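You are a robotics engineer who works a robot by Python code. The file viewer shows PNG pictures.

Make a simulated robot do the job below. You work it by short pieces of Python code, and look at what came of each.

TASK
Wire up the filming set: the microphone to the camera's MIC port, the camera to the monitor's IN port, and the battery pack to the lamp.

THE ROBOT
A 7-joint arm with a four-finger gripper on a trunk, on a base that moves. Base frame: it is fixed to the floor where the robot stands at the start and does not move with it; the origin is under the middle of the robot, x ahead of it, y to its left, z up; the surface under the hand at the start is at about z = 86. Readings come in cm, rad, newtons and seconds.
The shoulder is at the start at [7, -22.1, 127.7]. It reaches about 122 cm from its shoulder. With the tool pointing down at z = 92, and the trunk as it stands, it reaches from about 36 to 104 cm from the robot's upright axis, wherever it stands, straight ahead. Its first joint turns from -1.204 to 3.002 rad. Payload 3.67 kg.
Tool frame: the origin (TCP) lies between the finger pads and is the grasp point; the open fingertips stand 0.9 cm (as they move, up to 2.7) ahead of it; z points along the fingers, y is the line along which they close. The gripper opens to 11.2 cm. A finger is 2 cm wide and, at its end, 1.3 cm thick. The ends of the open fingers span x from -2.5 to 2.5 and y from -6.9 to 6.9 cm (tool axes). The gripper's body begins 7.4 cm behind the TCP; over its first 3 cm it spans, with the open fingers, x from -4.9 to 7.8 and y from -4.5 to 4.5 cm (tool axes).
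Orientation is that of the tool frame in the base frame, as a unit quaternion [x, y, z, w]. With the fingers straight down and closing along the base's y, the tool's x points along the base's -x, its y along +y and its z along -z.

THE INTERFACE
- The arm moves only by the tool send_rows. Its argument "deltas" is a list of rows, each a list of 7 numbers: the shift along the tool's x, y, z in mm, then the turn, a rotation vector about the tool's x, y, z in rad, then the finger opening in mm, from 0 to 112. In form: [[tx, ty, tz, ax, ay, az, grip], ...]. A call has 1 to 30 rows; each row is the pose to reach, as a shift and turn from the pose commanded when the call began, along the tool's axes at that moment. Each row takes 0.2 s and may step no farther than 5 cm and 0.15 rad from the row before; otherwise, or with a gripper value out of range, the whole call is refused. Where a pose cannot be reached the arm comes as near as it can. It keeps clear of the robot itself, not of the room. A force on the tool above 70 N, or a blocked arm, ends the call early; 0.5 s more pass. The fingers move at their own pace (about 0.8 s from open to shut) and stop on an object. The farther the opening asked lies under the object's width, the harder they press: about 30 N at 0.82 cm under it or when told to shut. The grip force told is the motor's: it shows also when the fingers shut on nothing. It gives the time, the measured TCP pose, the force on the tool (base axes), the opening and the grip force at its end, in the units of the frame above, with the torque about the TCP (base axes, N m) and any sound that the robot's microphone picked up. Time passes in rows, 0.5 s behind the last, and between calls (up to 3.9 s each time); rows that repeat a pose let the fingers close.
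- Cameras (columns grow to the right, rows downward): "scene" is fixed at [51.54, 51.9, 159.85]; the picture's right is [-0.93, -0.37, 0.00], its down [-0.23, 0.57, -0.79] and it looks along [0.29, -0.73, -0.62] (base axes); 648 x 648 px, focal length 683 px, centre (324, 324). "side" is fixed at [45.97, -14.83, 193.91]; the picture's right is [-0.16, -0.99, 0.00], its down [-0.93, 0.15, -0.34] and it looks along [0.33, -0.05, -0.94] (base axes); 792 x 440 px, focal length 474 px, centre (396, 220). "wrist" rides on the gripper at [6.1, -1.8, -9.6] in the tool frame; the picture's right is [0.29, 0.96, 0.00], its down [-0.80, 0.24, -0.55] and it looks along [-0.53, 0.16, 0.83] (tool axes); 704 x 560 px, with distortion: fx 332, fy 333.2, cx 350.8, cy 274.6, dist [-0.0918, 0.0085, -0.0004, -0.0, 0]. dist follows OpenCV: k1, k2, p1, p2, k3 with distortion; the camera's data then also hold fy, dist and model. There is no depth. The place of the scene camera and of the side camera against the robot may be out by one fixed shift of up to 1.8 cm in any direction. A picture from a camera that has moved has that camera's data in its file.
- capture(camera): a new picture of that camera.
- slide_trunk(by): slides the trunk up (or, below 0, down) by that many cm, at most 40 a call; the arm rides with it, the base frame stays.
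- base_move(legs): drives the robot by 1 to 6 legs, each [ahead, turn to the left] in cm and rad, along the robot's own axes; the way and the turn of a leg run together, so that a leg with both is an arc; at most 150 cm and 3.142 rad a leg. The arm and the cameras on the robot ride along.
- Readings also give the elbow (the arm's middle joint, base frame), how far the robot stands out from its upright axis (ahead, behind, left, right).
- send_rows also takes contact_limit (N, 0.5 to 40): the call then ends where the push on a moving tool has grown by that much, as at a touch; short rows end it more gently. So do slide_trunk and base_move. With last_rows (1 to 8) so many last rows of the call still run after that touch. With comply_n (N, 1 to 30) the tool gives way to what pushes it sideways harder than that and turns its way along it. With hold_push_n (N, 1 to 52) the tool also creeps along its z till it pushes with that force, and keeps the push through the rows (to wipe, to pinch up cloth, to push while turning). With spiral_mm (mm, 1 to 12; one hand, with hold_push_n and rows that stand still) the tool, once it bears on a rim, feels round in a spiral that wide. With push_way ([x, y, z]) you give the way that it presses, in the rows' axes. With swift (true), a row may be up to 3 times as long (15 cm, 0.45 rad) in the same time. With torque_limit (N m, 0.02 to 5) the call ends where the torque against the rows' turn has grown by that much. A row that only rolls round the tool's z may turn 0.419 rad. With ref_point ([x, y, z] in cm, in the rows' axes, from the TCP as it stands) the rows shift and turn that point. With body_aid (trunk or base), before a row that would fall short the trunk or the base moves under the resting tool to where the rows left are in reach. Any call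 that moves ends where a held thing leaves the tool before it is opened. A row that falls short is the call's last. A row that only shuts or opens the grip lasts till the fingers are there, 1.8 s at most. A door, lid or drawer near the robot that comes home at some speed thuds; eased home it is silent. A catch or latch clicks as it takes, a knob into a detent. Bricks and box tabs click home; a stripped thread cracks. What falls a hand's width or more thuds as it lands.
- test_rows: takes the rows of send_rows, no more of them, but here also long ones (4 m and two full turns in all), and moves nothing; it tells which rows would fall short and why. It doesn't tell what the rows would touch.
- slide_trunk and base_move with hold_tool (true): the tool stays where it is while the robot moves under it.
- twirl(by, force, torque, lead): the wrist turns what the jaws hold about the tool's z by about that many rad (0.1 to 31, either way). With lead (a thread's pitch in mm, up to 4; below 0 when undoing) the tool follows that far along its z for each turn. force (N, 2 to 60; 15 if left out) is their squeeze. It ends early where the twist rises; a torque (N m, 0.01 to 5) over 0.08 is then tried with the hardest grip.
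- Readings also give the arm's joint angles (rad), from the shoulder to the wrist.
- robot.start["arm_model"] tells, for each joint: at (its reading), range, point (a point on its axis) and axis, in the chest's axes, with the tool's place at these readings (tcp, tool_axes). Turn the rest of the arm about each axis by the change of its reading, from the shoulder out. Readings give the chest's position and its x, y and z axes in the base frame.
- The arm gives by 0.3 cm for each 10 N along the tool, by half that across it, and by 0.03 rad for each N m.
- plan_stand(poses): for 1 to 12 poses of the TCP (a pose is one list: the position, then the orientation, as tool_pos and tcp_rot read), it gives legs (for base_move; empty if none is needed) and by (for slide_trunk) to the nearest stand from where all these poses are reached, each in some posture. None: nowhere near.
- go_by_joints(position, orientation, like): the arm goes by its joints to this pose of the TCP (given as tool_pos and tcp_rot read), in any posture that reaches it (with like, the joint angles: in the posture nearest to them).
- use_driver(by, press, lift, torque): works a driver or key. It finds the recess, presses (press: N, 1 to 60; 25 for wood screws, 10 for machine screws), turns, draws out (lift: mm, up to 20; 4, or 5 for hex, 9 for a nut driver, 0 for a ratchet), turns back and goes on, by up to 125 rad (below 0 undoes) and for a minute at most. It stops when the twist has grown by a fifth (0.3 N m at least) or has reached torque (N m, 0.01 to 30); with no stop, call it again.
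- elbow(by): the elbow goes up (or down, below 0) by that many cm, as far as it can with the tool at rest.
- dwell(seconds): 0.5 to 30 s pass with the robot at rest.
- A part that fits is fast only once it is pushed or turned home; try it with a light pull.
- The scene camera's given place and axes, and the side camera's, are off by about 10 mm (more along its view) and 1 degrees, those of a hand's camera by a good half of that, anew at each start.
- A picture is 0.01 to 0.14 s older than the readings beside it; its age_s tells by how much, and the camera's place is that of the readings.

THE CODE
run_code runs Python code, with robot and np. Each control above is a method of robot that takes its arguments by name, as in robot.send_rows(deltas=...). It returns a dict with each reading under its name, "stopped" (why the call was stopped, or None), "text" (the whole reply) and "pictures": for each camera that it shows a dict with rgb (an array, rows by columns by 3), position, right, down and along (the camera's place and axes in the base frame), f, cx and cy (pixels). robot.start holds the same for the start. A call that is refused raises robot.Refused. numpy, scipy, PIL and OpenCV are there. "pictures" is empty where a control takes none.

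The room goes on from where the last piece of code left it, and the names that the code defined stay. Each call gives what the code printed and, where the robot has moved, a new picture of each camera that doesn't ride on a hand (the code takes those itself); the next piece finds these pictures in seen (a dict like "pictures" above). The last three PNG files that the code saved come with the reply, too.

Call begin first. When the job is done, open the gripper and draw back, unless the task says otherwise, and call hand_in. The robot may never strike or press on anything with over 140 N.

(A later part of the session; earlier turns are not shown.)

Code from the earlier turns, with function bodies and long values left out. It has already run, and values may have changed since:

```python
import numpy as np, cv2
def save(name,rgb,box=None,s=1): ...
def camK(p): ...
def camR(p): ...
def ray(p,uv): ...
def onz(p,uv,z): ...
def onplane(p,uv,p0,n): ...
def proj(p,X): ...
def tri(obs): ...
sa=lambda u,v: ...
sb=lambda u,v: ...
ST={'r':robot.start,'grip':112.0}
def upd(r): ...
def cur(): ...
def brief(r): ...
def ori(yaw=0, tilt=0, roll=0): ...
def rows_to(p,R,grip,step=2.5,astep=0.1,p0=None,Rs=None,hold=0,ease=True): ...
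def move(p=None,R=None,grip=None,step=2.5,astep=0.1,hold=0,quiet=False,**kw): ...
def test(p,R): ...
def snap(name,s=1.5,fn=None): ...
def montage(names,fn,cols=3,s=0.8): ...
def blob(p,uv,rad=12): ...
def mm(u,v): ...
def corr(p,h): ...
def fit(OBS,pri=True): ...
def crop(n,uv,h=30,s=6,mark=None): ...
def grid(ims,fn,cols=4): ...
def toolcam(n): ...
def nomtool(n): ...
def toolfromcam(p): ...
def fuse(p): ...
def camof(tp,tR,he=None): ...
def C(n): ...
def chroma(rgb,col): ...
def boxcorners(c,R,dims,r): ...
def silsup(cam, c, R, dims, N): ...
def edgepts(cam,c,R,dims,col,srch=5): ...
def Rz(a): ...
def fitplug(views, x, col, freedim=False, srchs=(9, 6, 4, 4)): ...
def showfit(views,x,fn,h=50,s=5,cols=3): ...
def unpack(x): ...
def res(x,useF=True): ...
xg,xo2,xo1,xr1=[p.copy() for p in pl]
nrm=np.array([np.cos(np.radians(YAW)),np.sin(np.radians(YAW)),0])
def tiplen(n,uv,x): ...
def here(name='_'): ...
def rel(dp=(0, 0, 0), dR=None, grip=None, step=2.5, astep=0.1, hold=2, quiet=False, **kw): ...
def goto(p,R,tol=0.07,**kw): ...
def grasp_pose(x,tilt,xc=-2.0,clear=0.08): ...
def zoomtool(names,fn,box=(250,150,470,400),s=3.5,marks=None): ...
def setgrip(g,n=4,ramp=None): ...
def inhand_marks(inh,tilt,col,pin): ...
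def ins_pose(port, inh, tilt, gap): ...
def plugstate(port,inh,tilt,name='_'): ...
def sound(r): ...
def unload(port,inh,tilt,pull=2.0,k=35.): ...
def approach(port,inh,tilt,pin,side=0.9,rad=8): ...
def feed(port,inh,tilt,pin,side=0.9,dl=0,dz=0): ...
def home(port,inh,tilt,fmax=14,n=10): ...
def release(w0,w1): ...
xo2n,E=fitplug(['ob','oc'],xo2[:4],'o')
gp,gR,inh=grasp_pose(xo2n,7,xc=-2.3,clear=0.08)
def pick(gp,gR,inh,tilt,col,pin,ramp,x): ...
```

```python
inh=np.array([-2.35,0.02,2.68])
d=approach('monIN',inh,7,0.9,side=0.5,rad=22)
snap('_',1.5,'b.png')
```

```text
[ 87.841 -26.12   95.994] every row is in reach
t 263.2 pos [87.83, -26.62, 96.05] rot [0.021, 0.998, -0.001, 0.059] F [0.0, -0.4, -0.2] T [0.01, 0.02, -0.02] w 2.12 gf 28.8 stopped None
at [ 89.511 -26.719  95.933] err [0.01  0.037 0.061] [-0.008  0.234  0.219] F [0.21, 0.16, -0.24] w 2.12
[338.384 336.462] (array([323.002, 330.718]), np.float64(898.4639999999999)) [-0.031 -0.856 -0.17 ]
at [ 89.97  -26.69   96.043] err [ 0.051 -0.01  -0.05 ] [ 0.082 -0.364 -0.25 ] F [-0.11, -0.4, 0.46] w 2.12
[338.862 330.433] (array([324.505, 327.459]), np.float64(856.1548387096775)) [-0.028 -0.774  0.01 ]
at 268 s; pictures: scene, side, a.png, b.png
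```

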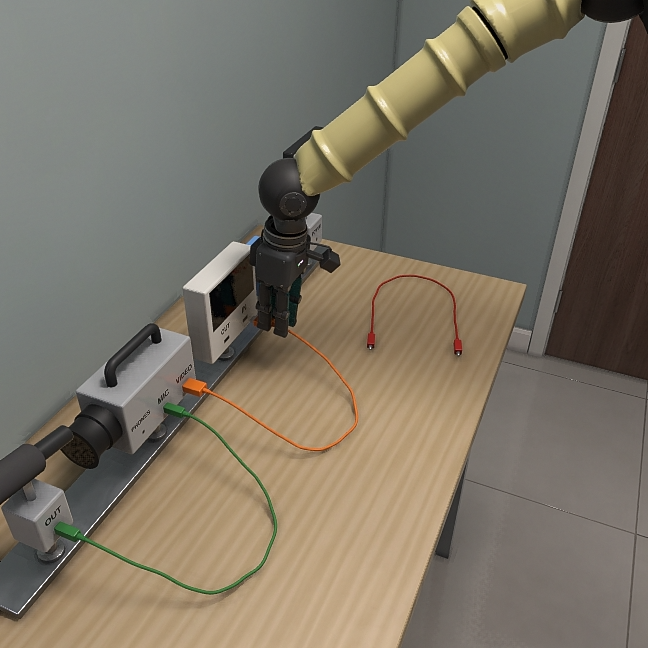

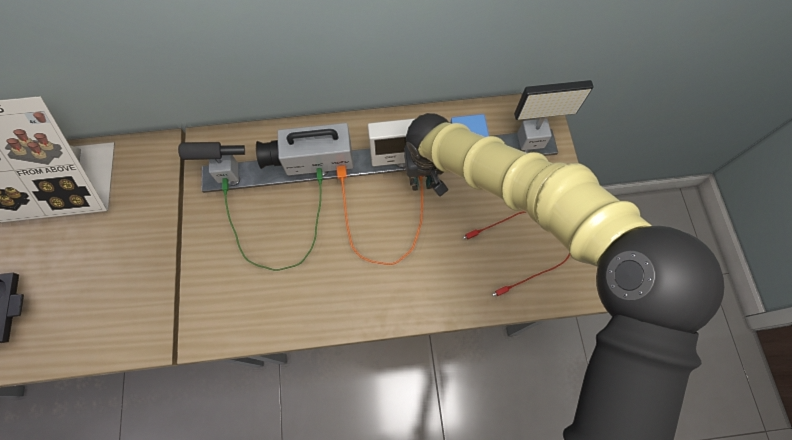

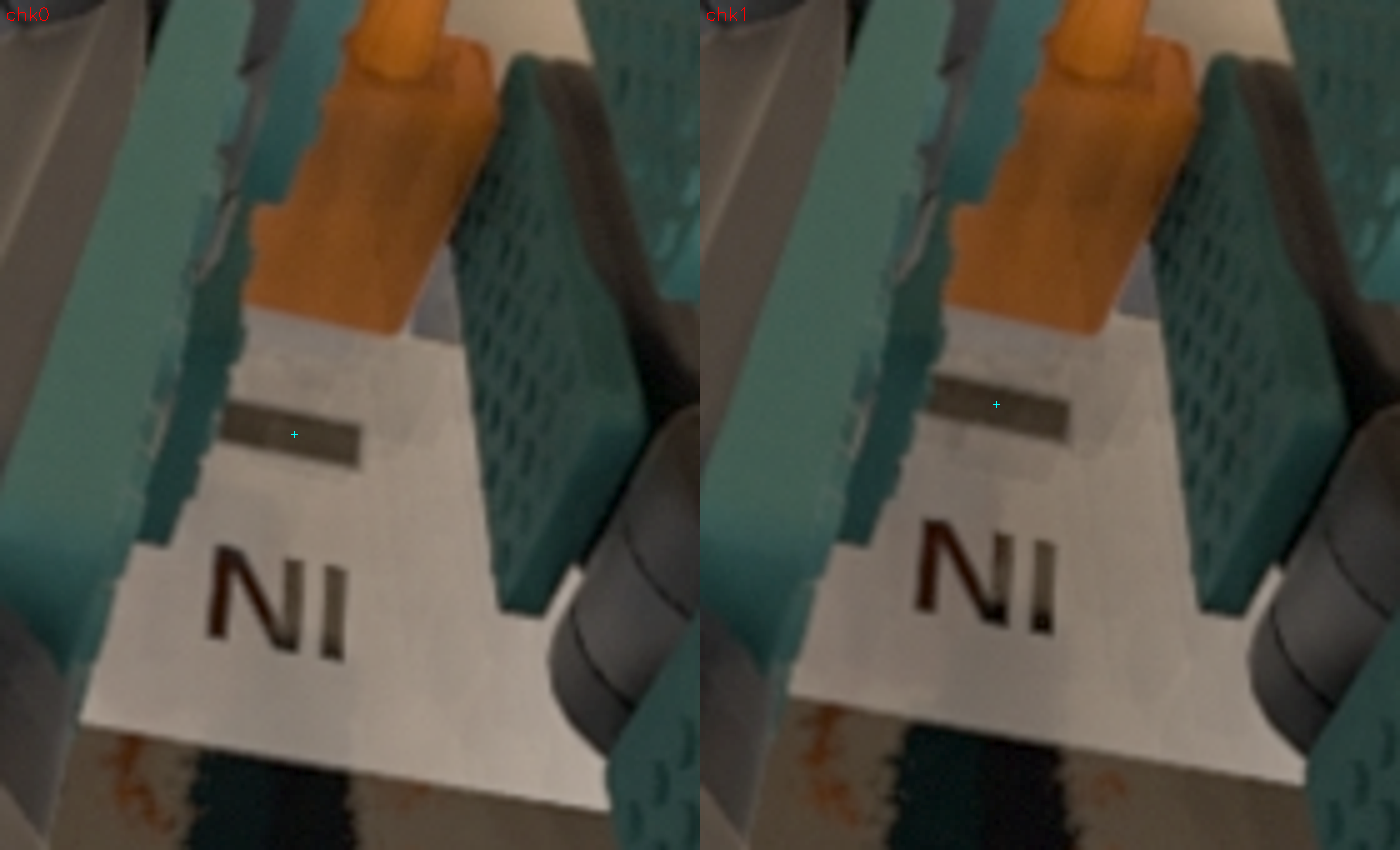

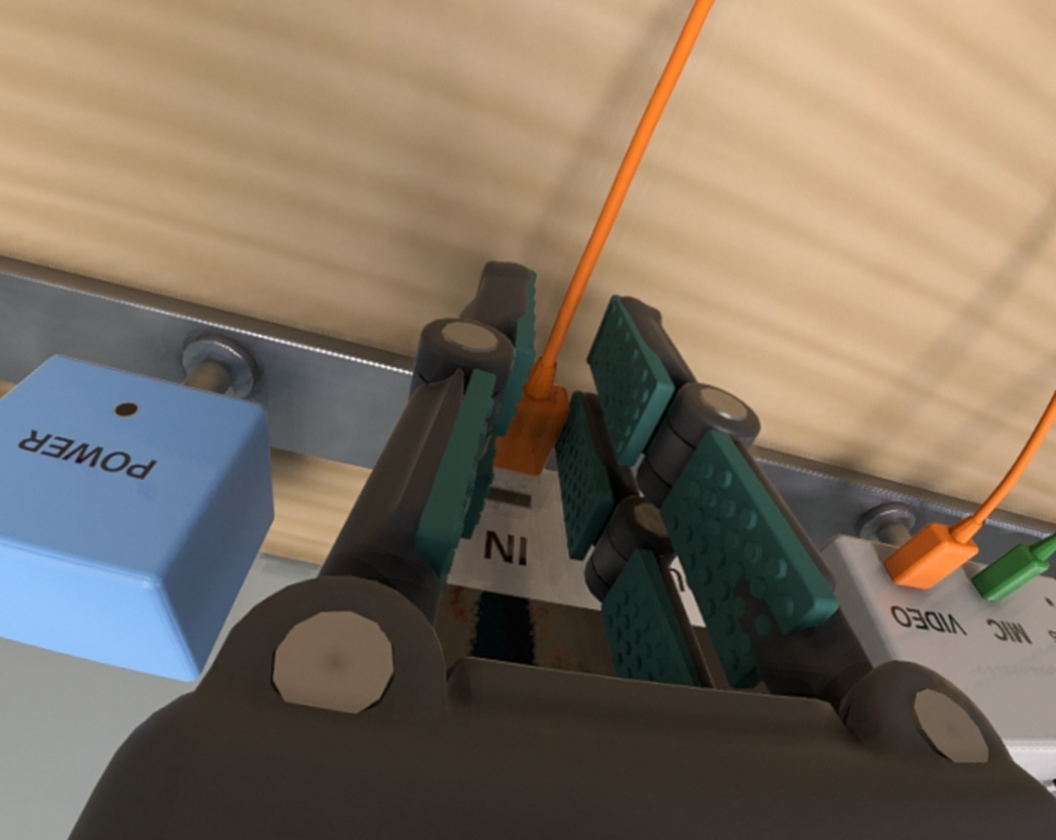

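```python
s=feed('monIN',inh,7,0.9,dl=-0.02,dz=0.01)
def nudge(port,inh,tilt,n=3,box=(305,295,375,345)):
    plugstate(port,inh,tilt,'j0')
    for i in range(n):
        r=rel(nrm*0.12,step=0.12,hold=5,quiet=True); s=plugstate(port,inh,tilt,'j%d'%(i+1)); print(sound(r))
        if -np.array(r['mean force'])@nrm>5.5: break
    zoomtool(['j0','j1','j%d'%(i+1)],'a.png',box,9); return s
s=nudge('monIN',inh,7)
```

```text
gap 1.77 lat -0.48 up 0.03 meanF [-0.11, -0.4, 0.46] T [0.03, 0.03, 0.02]
gap 1.67 lat -0.03 up -0.10 meanF [-0.34, -0.01, -0.45] T [0.04, 0.04, -0.04]
t 272.5 pos [91.03, -26.23, 96.13] rot [0.018, 0.998, -0.002, 0.059] F [-0.9, -1.0, 0.3] T [-0.02, -0.08, -0.06] w 2.12 gf 27.9 stopped stopped in row 14: the force on the tool changed by as much as was asked; the commanded pose now lies on the row's line, as far along as the tool got
gap 0.71 lat 0.00 up 0.07 meanF None T [-0.02, -0.08, -0.06]
[]
gap 0.71 lat 0.00 up 0.07 meanF None T [-0.02, -0.08, -0.06]
gap 0.73 lat -0.02 up 0.05 meanF [-2.45, -2.08, 1.04] T [-0.03, -0.01, -0.12]
[]
gap 0.67 lat -0.05 up 0.14 meanF [-5.77, -0.8, 1.35] T [-0.05, 0.08, -0.08]
[]
at 276 s; pictures: scene, side, a.png
```

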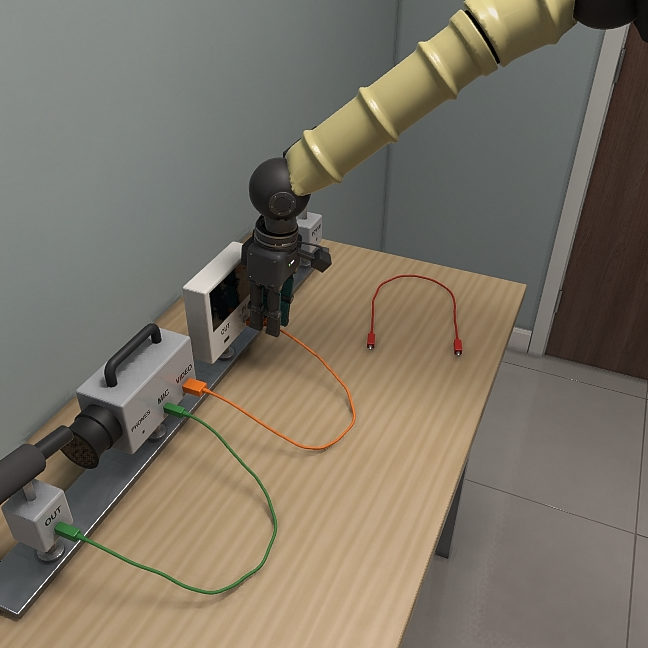

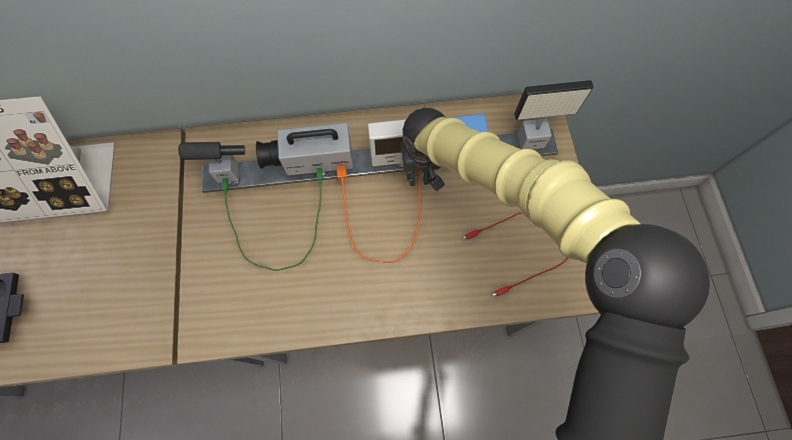

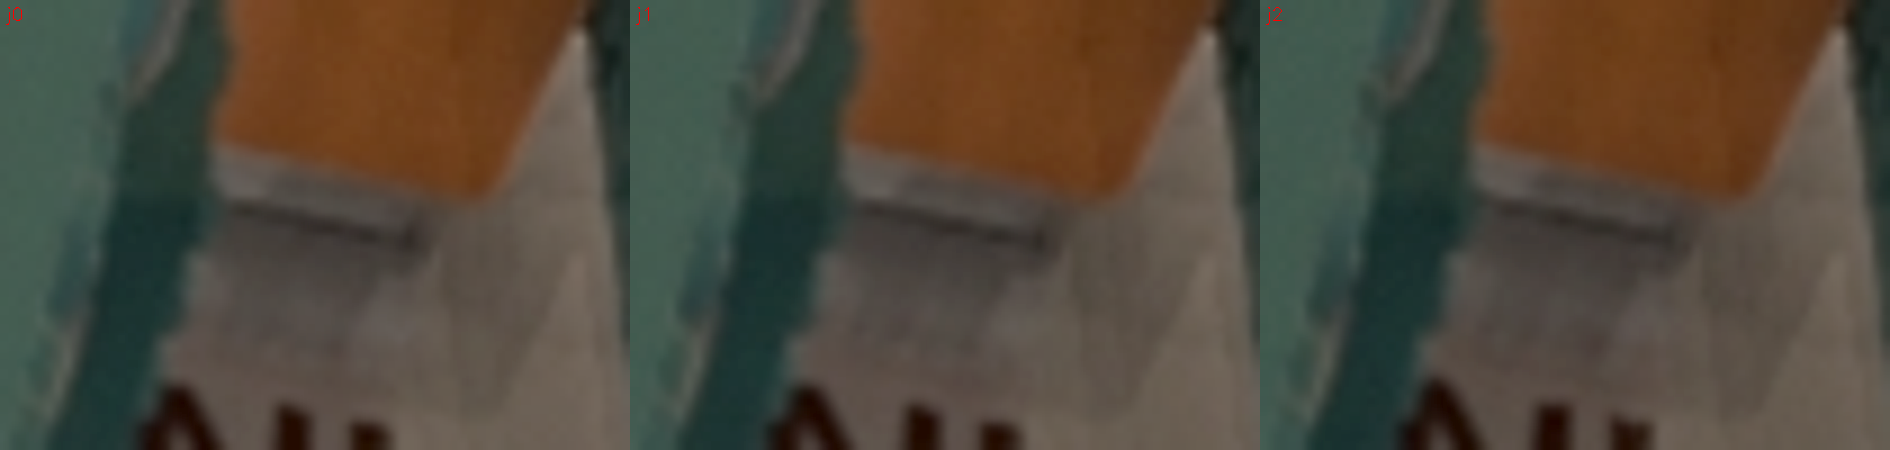

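```python
print(home('monIN',inh,7,fmax=14))
sc=robot.capture(camera='scene')['pictures']['scene']; save('b.png',sc['rgb'],(190,200,340,360),6)
```

```text
gap 0.46 lat 0.03 up 0.03 meanF [-7.94, -0.72, 1.09] T [-0.02, 0.15, -0.07]
gap 0.38 lat 0.01 up 0.03 meanF [-10.5, -0.09, 1.45] T [0.01, 0.25, -0.01]
gap 0.09 lat 0.07 up 0.02 meanF [-8.75, 0.1, 1.55] T [0.03, 0.13, -0.04]
['heard: snap']
gap -0.01 lat 0.02 up 0.11 meanF [-8.68, -0.59, 0.37] T [0.01, 0.23, -0.05]
gap -0.04 lat 0.07 up 0.14 meanF [-16.01, 0.2, 2.57] T [-0.02, 0.24, -0.07]
True
at 282 s; pictures: scene, side, a.png, b.png
```

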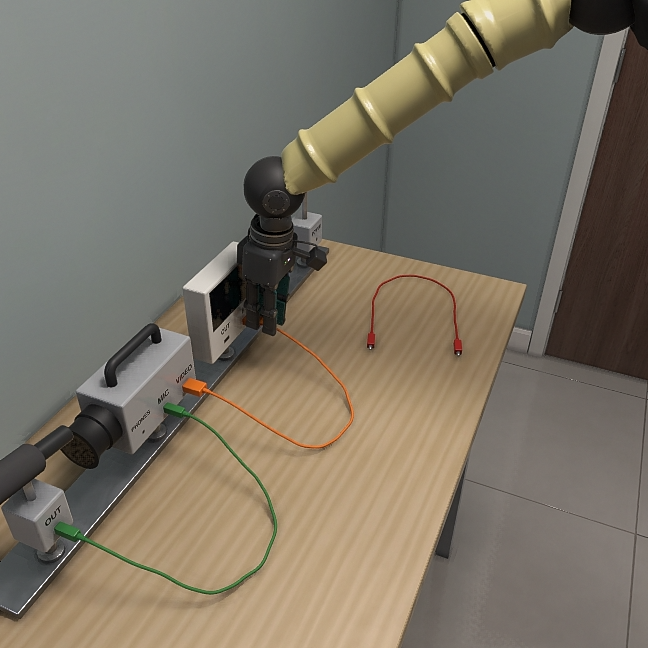

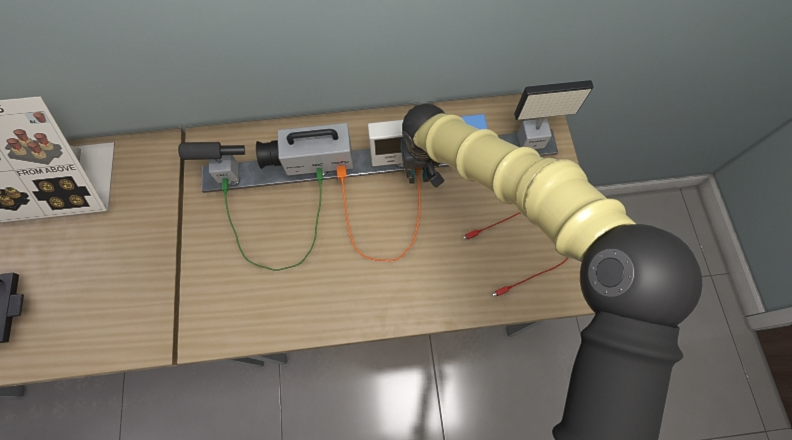

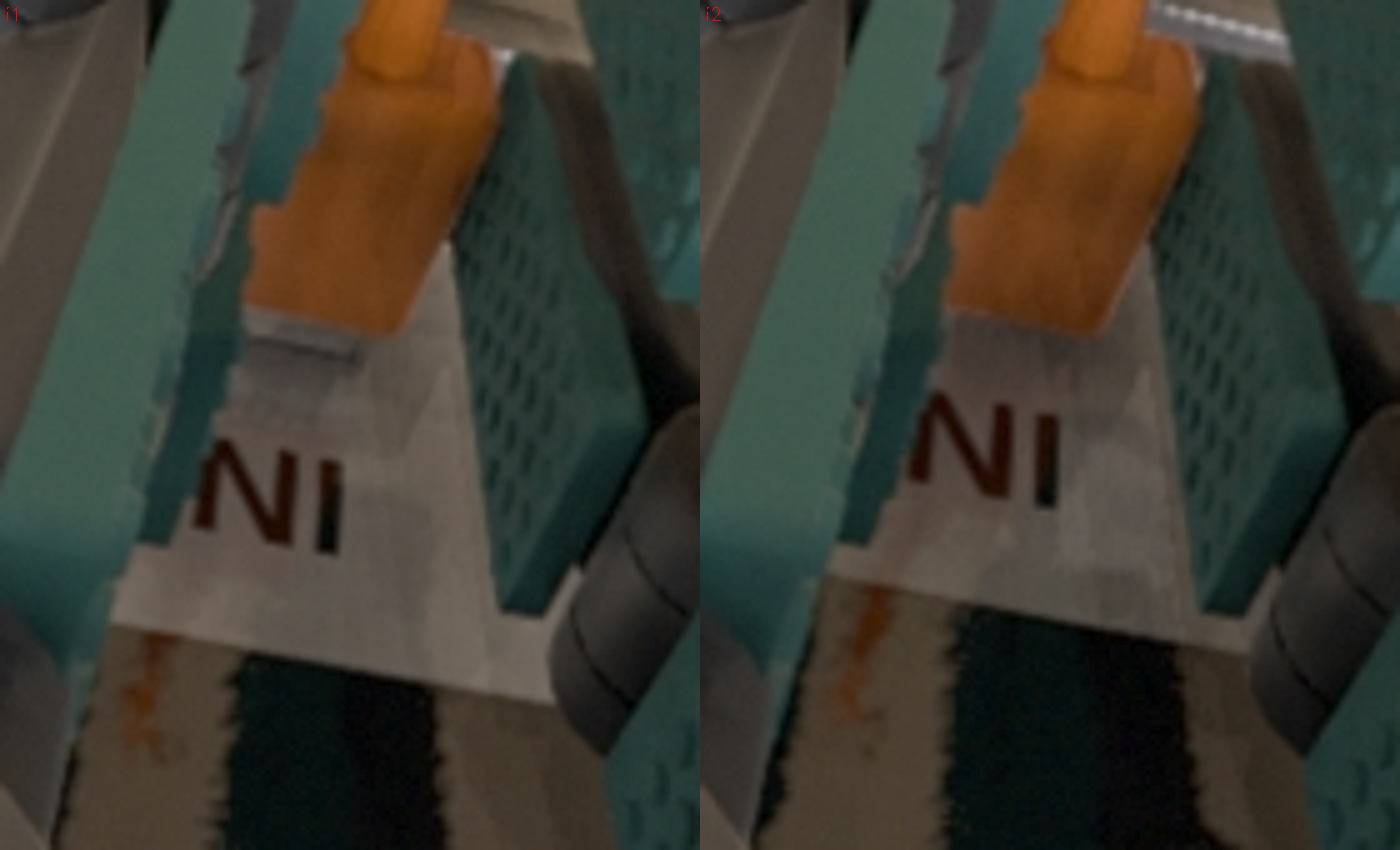

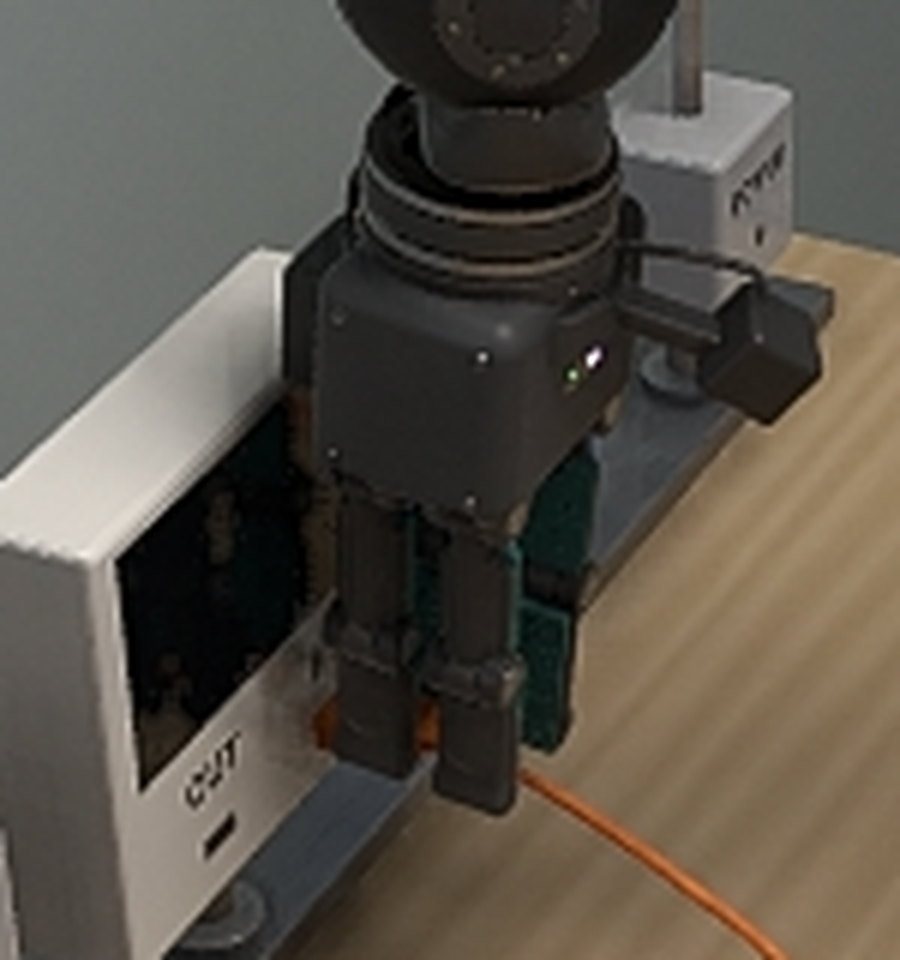

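```python
unload('monIN',inh,7)
release(16,32)
zoomtool(['o1','o2'],'a.png',(270,200,450,420),3.5)
move((78,-36,101),ori(30,0),grip=80,hold=1)
print(test((78,-39,94),ori(106,0)))
move((76,-39,94),ori(106,0),hold=3); here('ra')
move((77.5,-37.5,92),ori(106,4),hold=3); here('rb')
xr1n,E=fitplug(['ra','rb'],xr1[:4],'r'); showfit(['ra','rb'],xr1n,'b.png',cols=2)
print(ST['r']['text'])
```

```text
gap -0.08 lat -0.03 up 0.10 meanF [-5.67, -0.91, -0.62] T [-0.02, 0.1, -0.06]
gap -0.07 lat -0.04 up 0.09 meanF [-2.9, 0.03, -0.61] T [0.01, 0.11, -0.01]
gap -0.06 lat -0.03 up 0.07 meanF [0.1, -1.14, -1.65] T [-0.03, 0.06, -0.04]
gap -0.09 lat 0.01 up 0.16 meanF [1.76, 1.22, -1.43] T [0.1, 0.0, 0.05]
gap -0.06 lat -0.04 up 0.08 meanF [0.73, 0.2, -0.87] T [-0.03, 0.01, -0.04]
t 291.5 pos [91.81, -26.23, 96.14] rot [0.017, 0.998, -0.001, 0.058] F [0.5, -0.2, 0.5] T [-0.01, 0.01, 0.01] w 3.22 gf 0.0 stopped None
  meanF [0.11, -0.16, -0.18]
t 293.2 pos [90.16, -26.2, 98.49] rot [0.017, 0.998, -0.001, 0.058] F [0.6, 0.4, 0.4] T [-0.02, 0.01, 0.04] w 3.22 gf 0.0 stopped None
t 294.5 pos [86.09, -26.12, 99.97] rot [0.017, 0.998, -0.001, 0.059] F [0.4, -0.1, 0.2] T [-0.01, 0.03, -0.01] w 3.22 gf 0.1 stopped None
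t 296.4 pos [78.0, -35.86, 101.07] rot [-0.258, 0.966, -0.001, 0.002] F [-0.6, -0.3, -0.2] T [-0.01, 0.01, 0.01] w 7.96 gf 0.1 stopped None
every row is in reach
t 299.8 pos [76.03, -39.0, 94.05] rot [0.797, -0.603, -0.002, 0.004] F [-0.2, 0.5, 0.5] T [0.01, 0.01, -0.01] w 7.96 gf 0.1 stopped None
t 300.9 pos [77.51, -37.58, 91.95] rot [0.8, -0.599, -0.028, -0.023] F [0.8, -0.3, 0.2] T [0.03, -0.02, -0.03] w 7.96 gf 0.0 stopped None
fit [ 77.165 -37.157  86.715 105.281   2.96    1.23    1.17 ] rms 0.48 [38, 44]
time_s: 300.9
tool_pos: [77.51, -37.58, 91.95]
tcp_rot: [0.8, -0.599, -0.028, -0.023]
wrist_force: [0.8, -0.3, 0.2]
mean force: [0.44, 0.34, -0.11]
torque: [0.03, -0.02, -0.03]
width: 7.96
grip_force: 0.0
joint angles: [1.997, 0.81, 0.644, 1.627, -1.175, -0.949, -1.321]
elbow: [42.12, -58.38, 140.11]
joints allow a turn about the tool's z of: [5.934, -1.745]
trunk travel left (down, up): [-72.2, 11.8]
robot x, y, heading: [0.03, -0.26, -0.0]
stands out: [84.8, 28.0, 30.0, 68.1]
chest position: [0.11, -0.08, 127.41]
chest axes: [[1.0, 0.0, -0.0004], [0.0, 1.0, 0.0006], [0.0004, -0.0006, 1.0]]
at 301 s; pictures: scene, side, a.png, b.png
```

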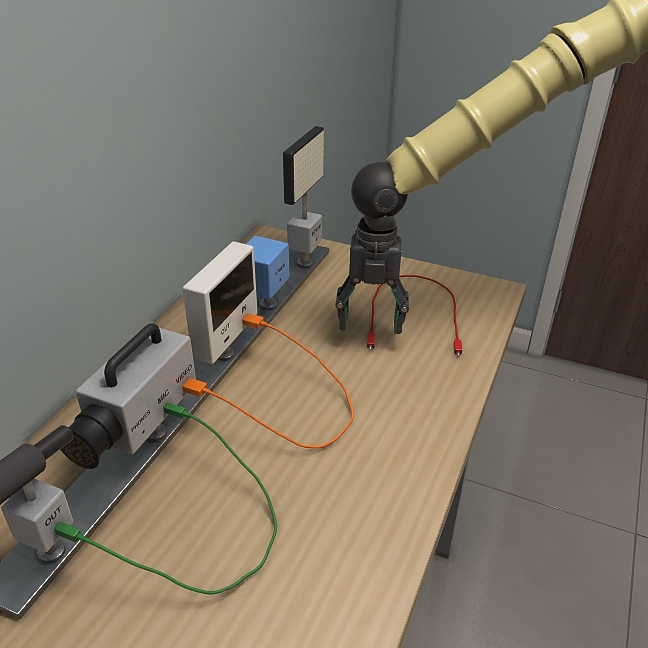

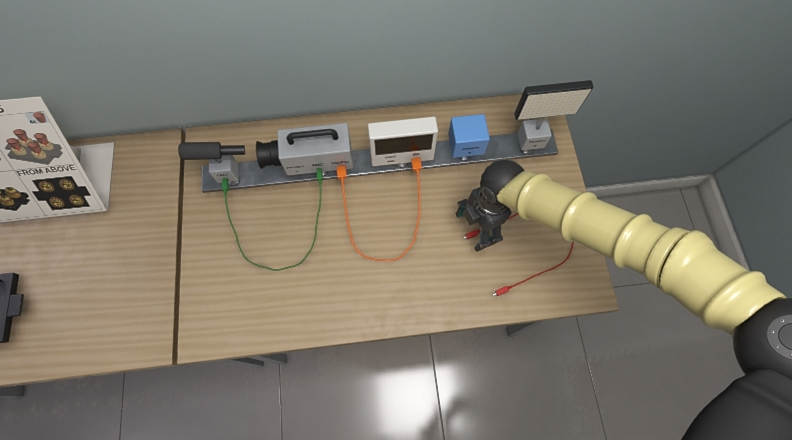

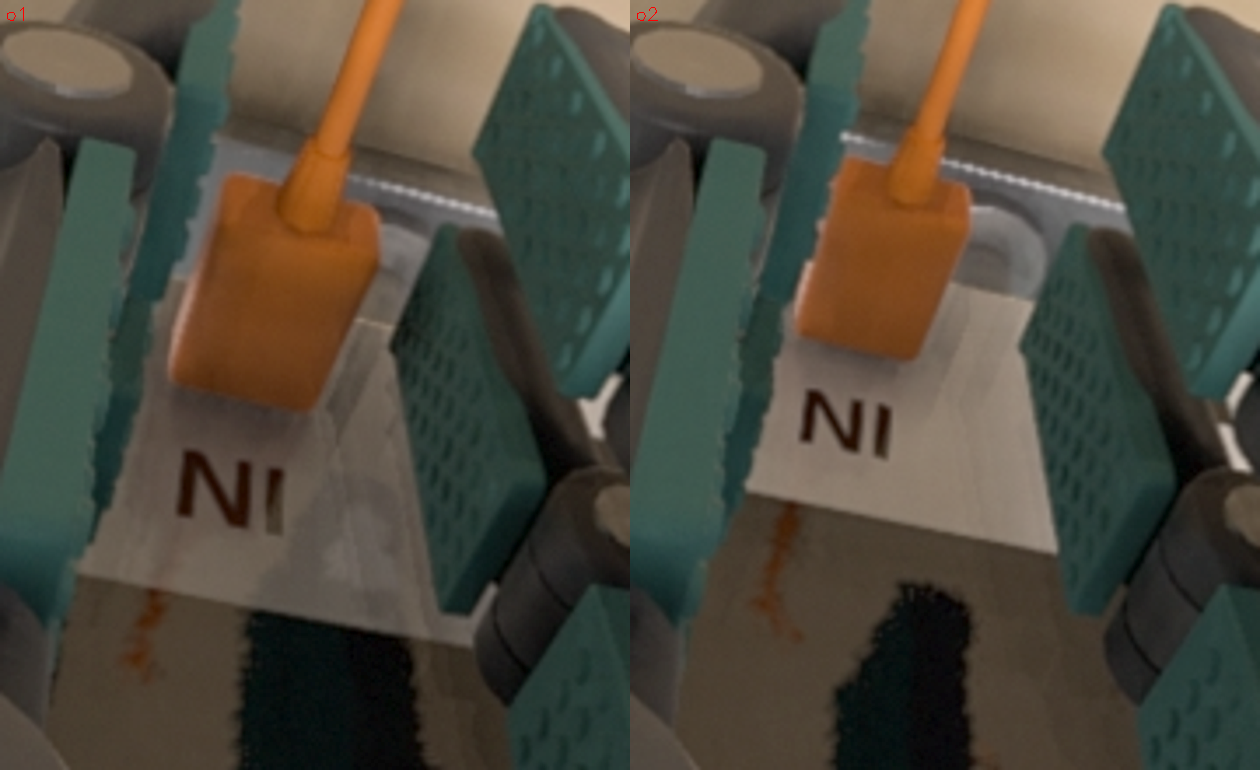

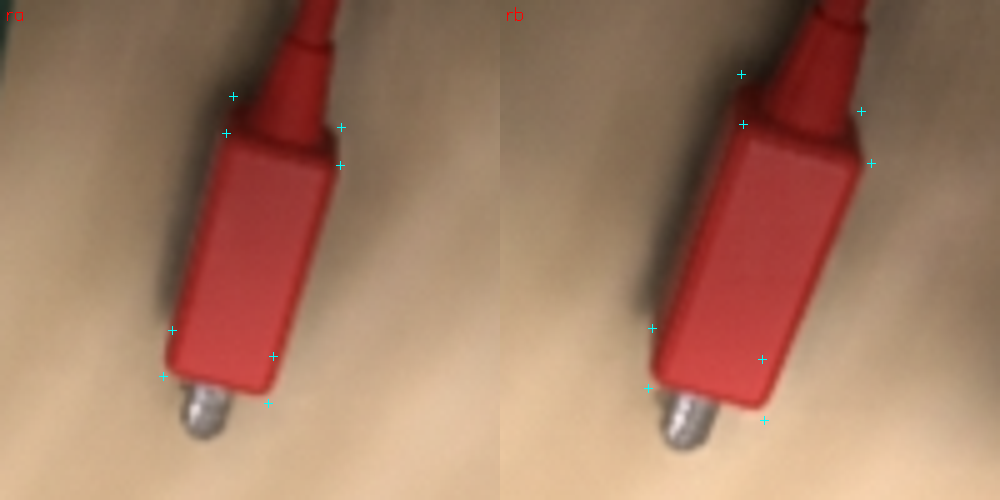

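```python
gp,gR,inh=grasp_pose(xr1n,4,xc=-2.0,clear=0.09); print(gp,inh)
goto(gp+[0,0,2],gR,grip=25,step=1)
g=pick(gp,gR,inh,4,'r',0.97,[20,15,11,7],xr1n)
```

```text
[ 77.735 -39.243  88.968] [-2.     0.     2.393]
at [ 77.751 -39.292  90.961] err [-0.016  0.049  0.006] [ 0.35  -0.135 -0.064] F [0.28, 0.34, -0.46] w 2.51
t 304.3 pos [77.51, -39.24, 89.65] rot [0.795, -0.606, -0.027, -0.018] F [-0.2, -0.1, -0.4] T [0.0, -0.01, 0.0] w 2.51 gf 0.3 stopped None
t 305.9 pos [77.77, -39.18, 89.03] rot [0.795, -0.606, -0.027, -0.018] F [0.0, -0.5, -0.4] T [0.01, -0.01, 0.01] w 2.51 gf 0.0 stopped None
[ 77.827 -39.14   89.05 ] [ 77.735 -39.243  88.968]
t 308.3 pos [77.78, -39.18, 89.0] rot [0.795, -0.606, -0.03, -0.019] F [-0.6, 0.7, 1.2] T [0.05, 0.01, -0.03] w 1.31 gf 19.7 stopped None
  meanF [-0.09, -0.01, 0.78]
[ 77.827 -39.165  89.036]
inh from table fit [array([-1.932,  0.1  ,  2.461]), array([-1.945,  0.095,  2.457])]
t 309.6 pos [77.9, -39.22, 92.03] rot [0.795, -0.606, -0.03, -0.019] F [-0.2, -0.2, 0.0] T [-0.02, 0.01, 0.0] w 1.31 gf 20.2 stopped None
at 310 s; pictures: scene, side, a.png
```

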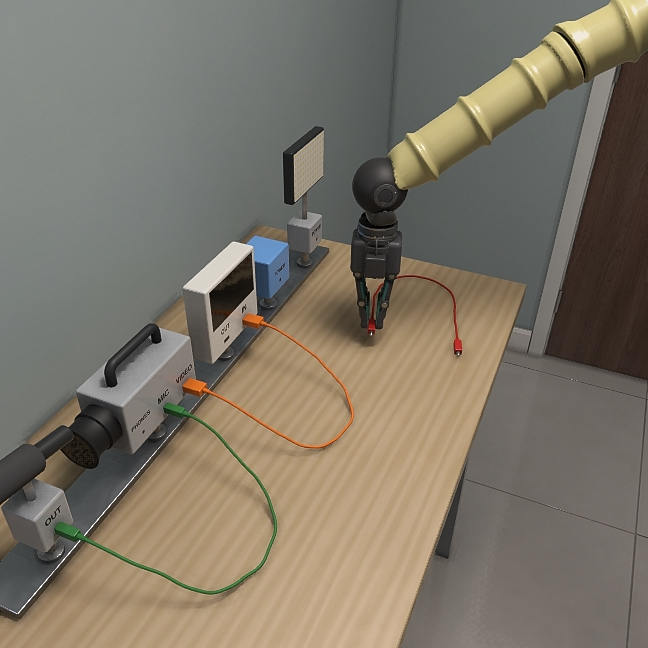

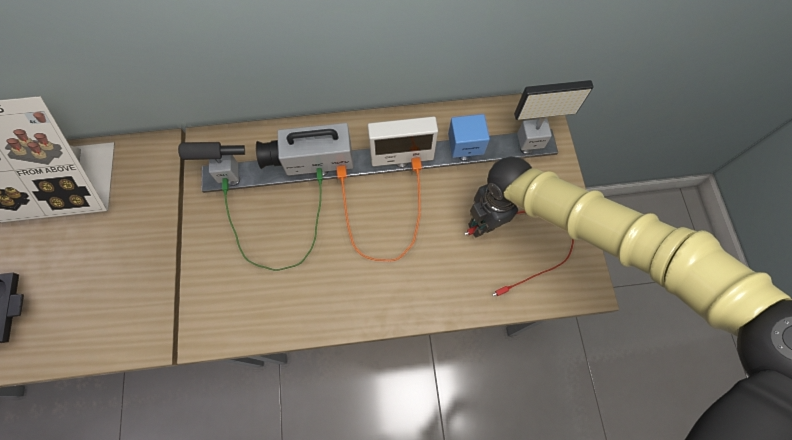

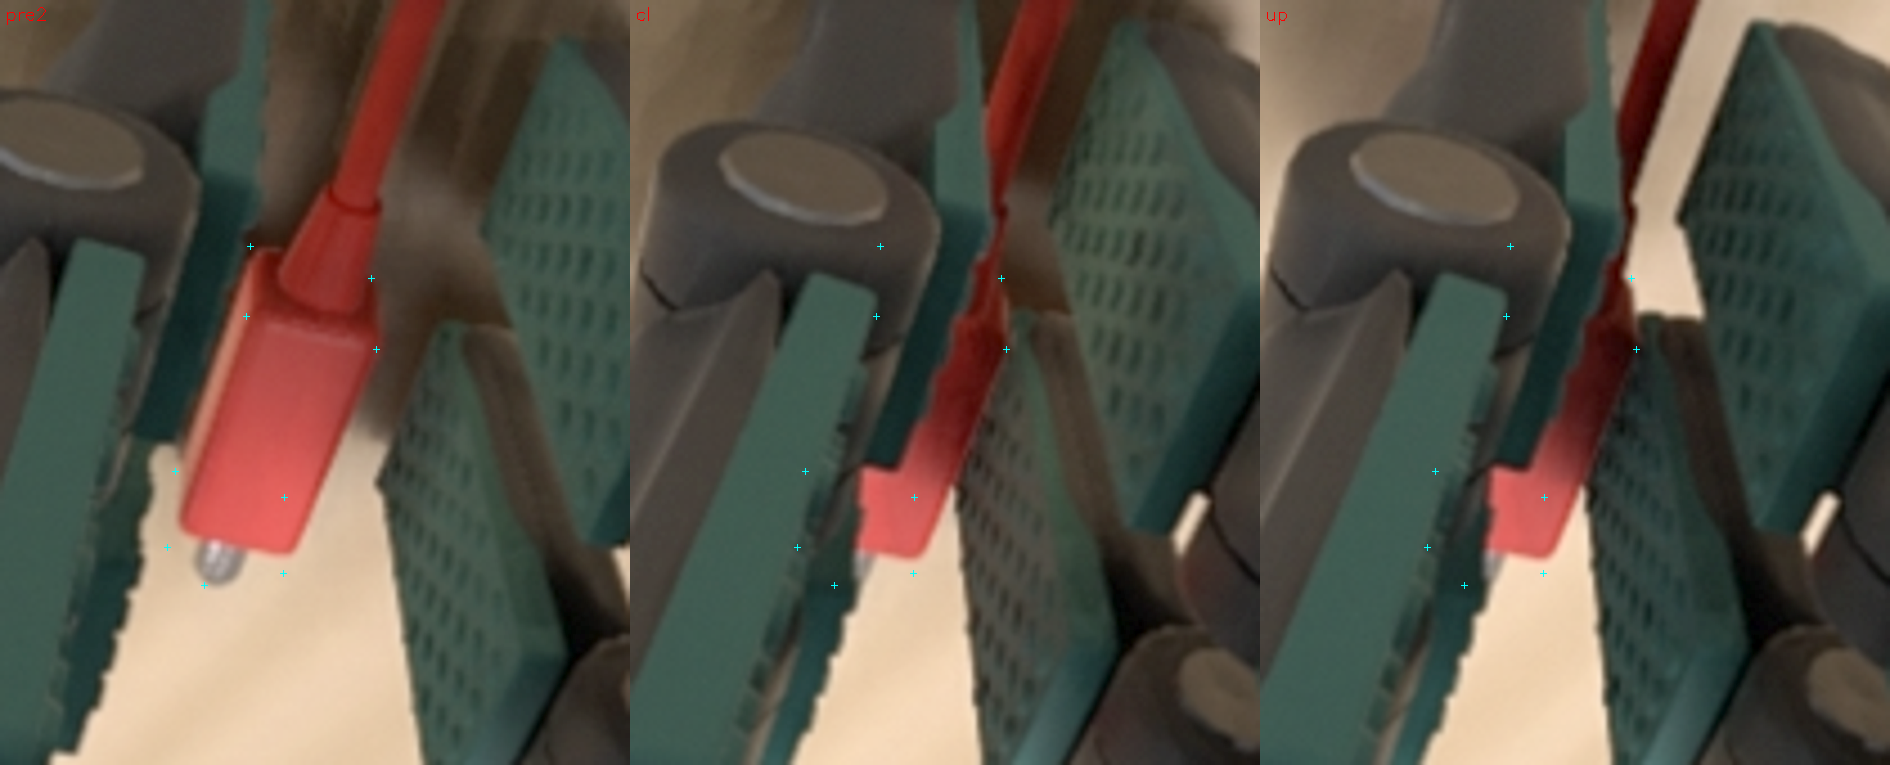

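```python
inh=np.array([-1.88,0.02,2.44])
move((81,-42,96),ori(72,4),step=1.2,astep=0.07)
move((85,-49,96.5),ori(32,4),step=1.2,astep=0.07)
d=approach('lamp',inh,4,0.97,side=1.0,rad=9)
snap('_',1.5,'b.png'); brief(ST['r'])
```

```text
t 311.8 pos [80.89, -41.91, 95.95] rot [-0.586, 0.81, 0.02, 0.027] F [0.1, 0.0, 0.3] T [0.02, 0.01, 0.0] w 1.31 gf 19.8 stopped None
t 314.2 pos [85.05, -49.16, 96.34] rot [-0.275, 0.961, 0.007, 0.035] F [-0.5, 0.5, 0.1] T [-0.01, 0.02, -0.02] w 1.31 gf 20.4 stopped None
[ 87.326 -55.082  95.923] every row is in reach
t 316.3 pos [87.22, -55.94, 96.04] rot [0.017, 0.999, 0.002, 0.034] F [-0.7, 0.1, -1.0] T [-0.02, 0.01, 0.03] w 1.31 gf 19.6 stopped None
at [ 88.868 -56.257  95.842] err [0.121 0.113 0.081] [-0.105  0.041  0.304] F [0.3, 0.06, -0.18] w 1.31
[350.391 341.317] (array([350.179, 340.239]), np.float64(89.67910447761193)) [-0.    -0.012 -0.07 ]
at [ 89.489 -56.037  95.808] err [-0.001 -0.125  0.115] [-0.084 -0.031 -0.195] F [-0.12, -0.25, -0.29] w 1.31
[348.208 333.185] (array([348.071, 331.734]), np.float64(90.83103448275862)) [-0.    -0.009 -0.097]
t 321.1 pos [89.54, -56.04, 95.8] rot [0.017, 0.999, 0.0, 0.035] F [0.2, -0.5, 0.0] T [0.0, 0.01, -0.01] w 1.31 gf 19.4 stopped None
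at 321 s; pictures: scene, side, a.png, b.png
```

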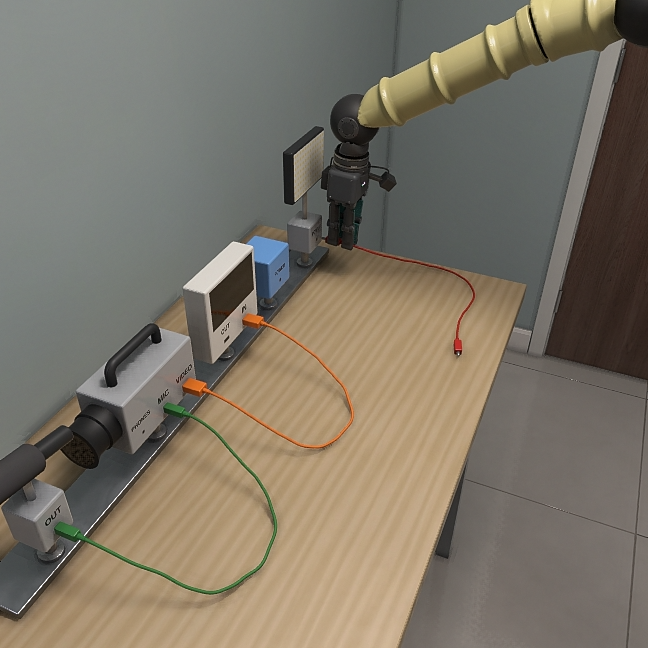

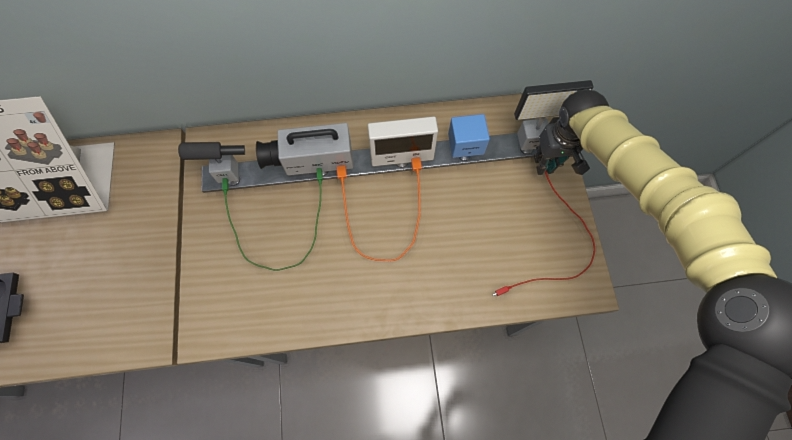

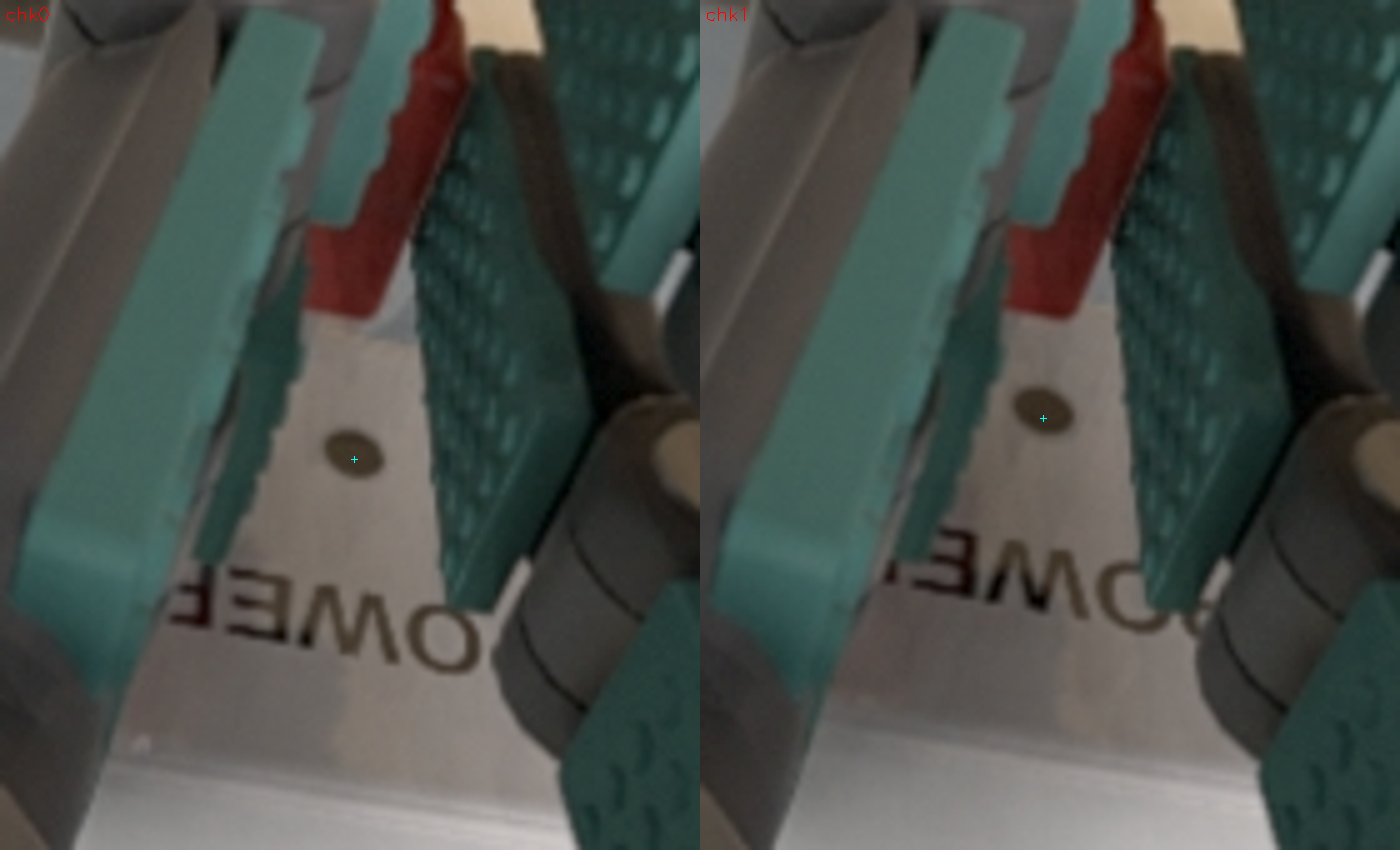

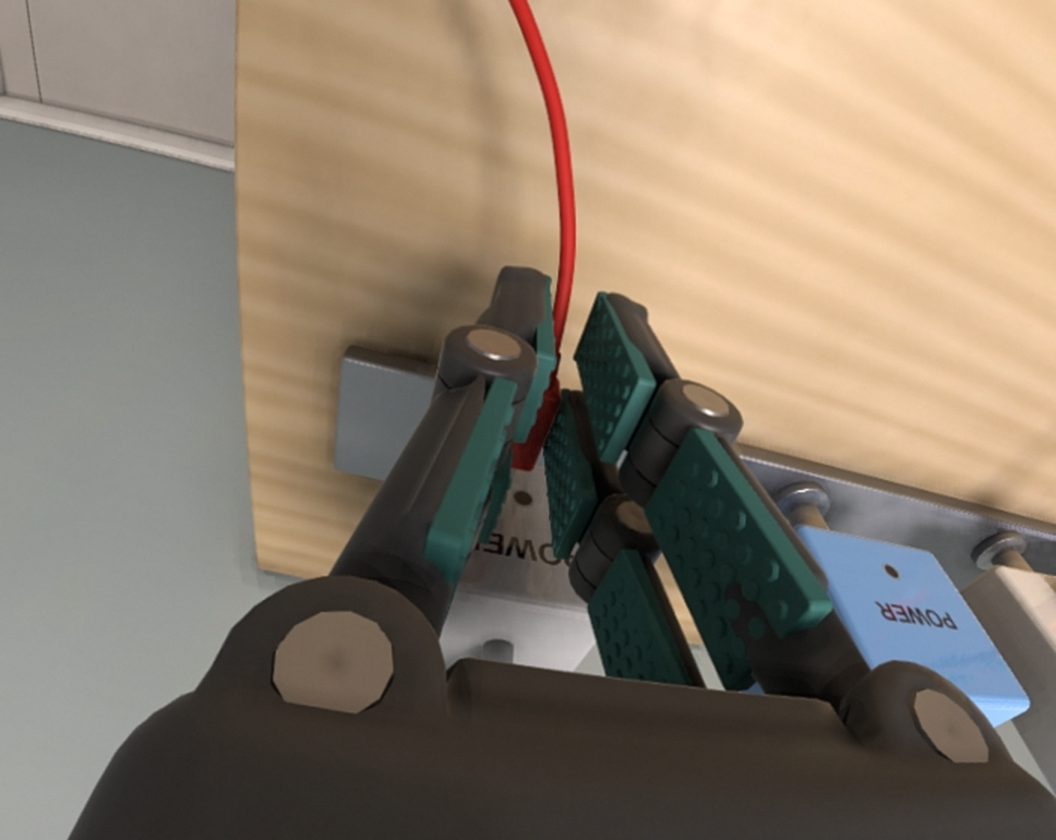

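```python
s=feed('lamp',inh,4,0.97,dl=-0.01,dz=-0.03)
s=nudge('lamp',inh,4)
```

```text
gap 1.78 lat -0.86 up -0.12 meanF [-0.12, -0.25, -0.29] T [0.0, 0.01, -0.01]
gap 1.71 lat -0.17 up 0.07 meanF [-0.46, 0.27, -0.17] T [0.0, 0.02, -0.01]
t 324.5 pos [90.31, -55.25, 95.89] rot [0.016, 0.999, 0.0, 0.034] F [0.2, -0.7, -1.3] T [-0.02, 0.0, 0.02] w 1.31 gf 19.5 stopped stopped in row 10: the force on the tool changed by as much as was asked; the commanded pose now lies on the row's line, as far along as the tool got
gap 1.05 lat -0.06 up 0.01 meanF None T [-0.02, 0.0, 0.02]
[]
gap 1.05 lat -0.06 up 0.01 meanF None T [-0.02, 0.0, 0.02]
gap 0.89 lat -0.14 up 0.02 meanF [-1.32, 2.25, -0.5] T [0.04, 0.06, 0.09]
[]
gap 0.82 lat -0.13 up -0.04 meanF [-1.86, 2.19, -0.85] T [0.05, 0.07, 0.08]
[]
gap 0.76 lat -0.10 up -0.05 meanF [-3.54, 2.07, -0.9] T [0.04, 0.19, 0.1]
[]
at 329 s; pictures: scene, side, a.png
```

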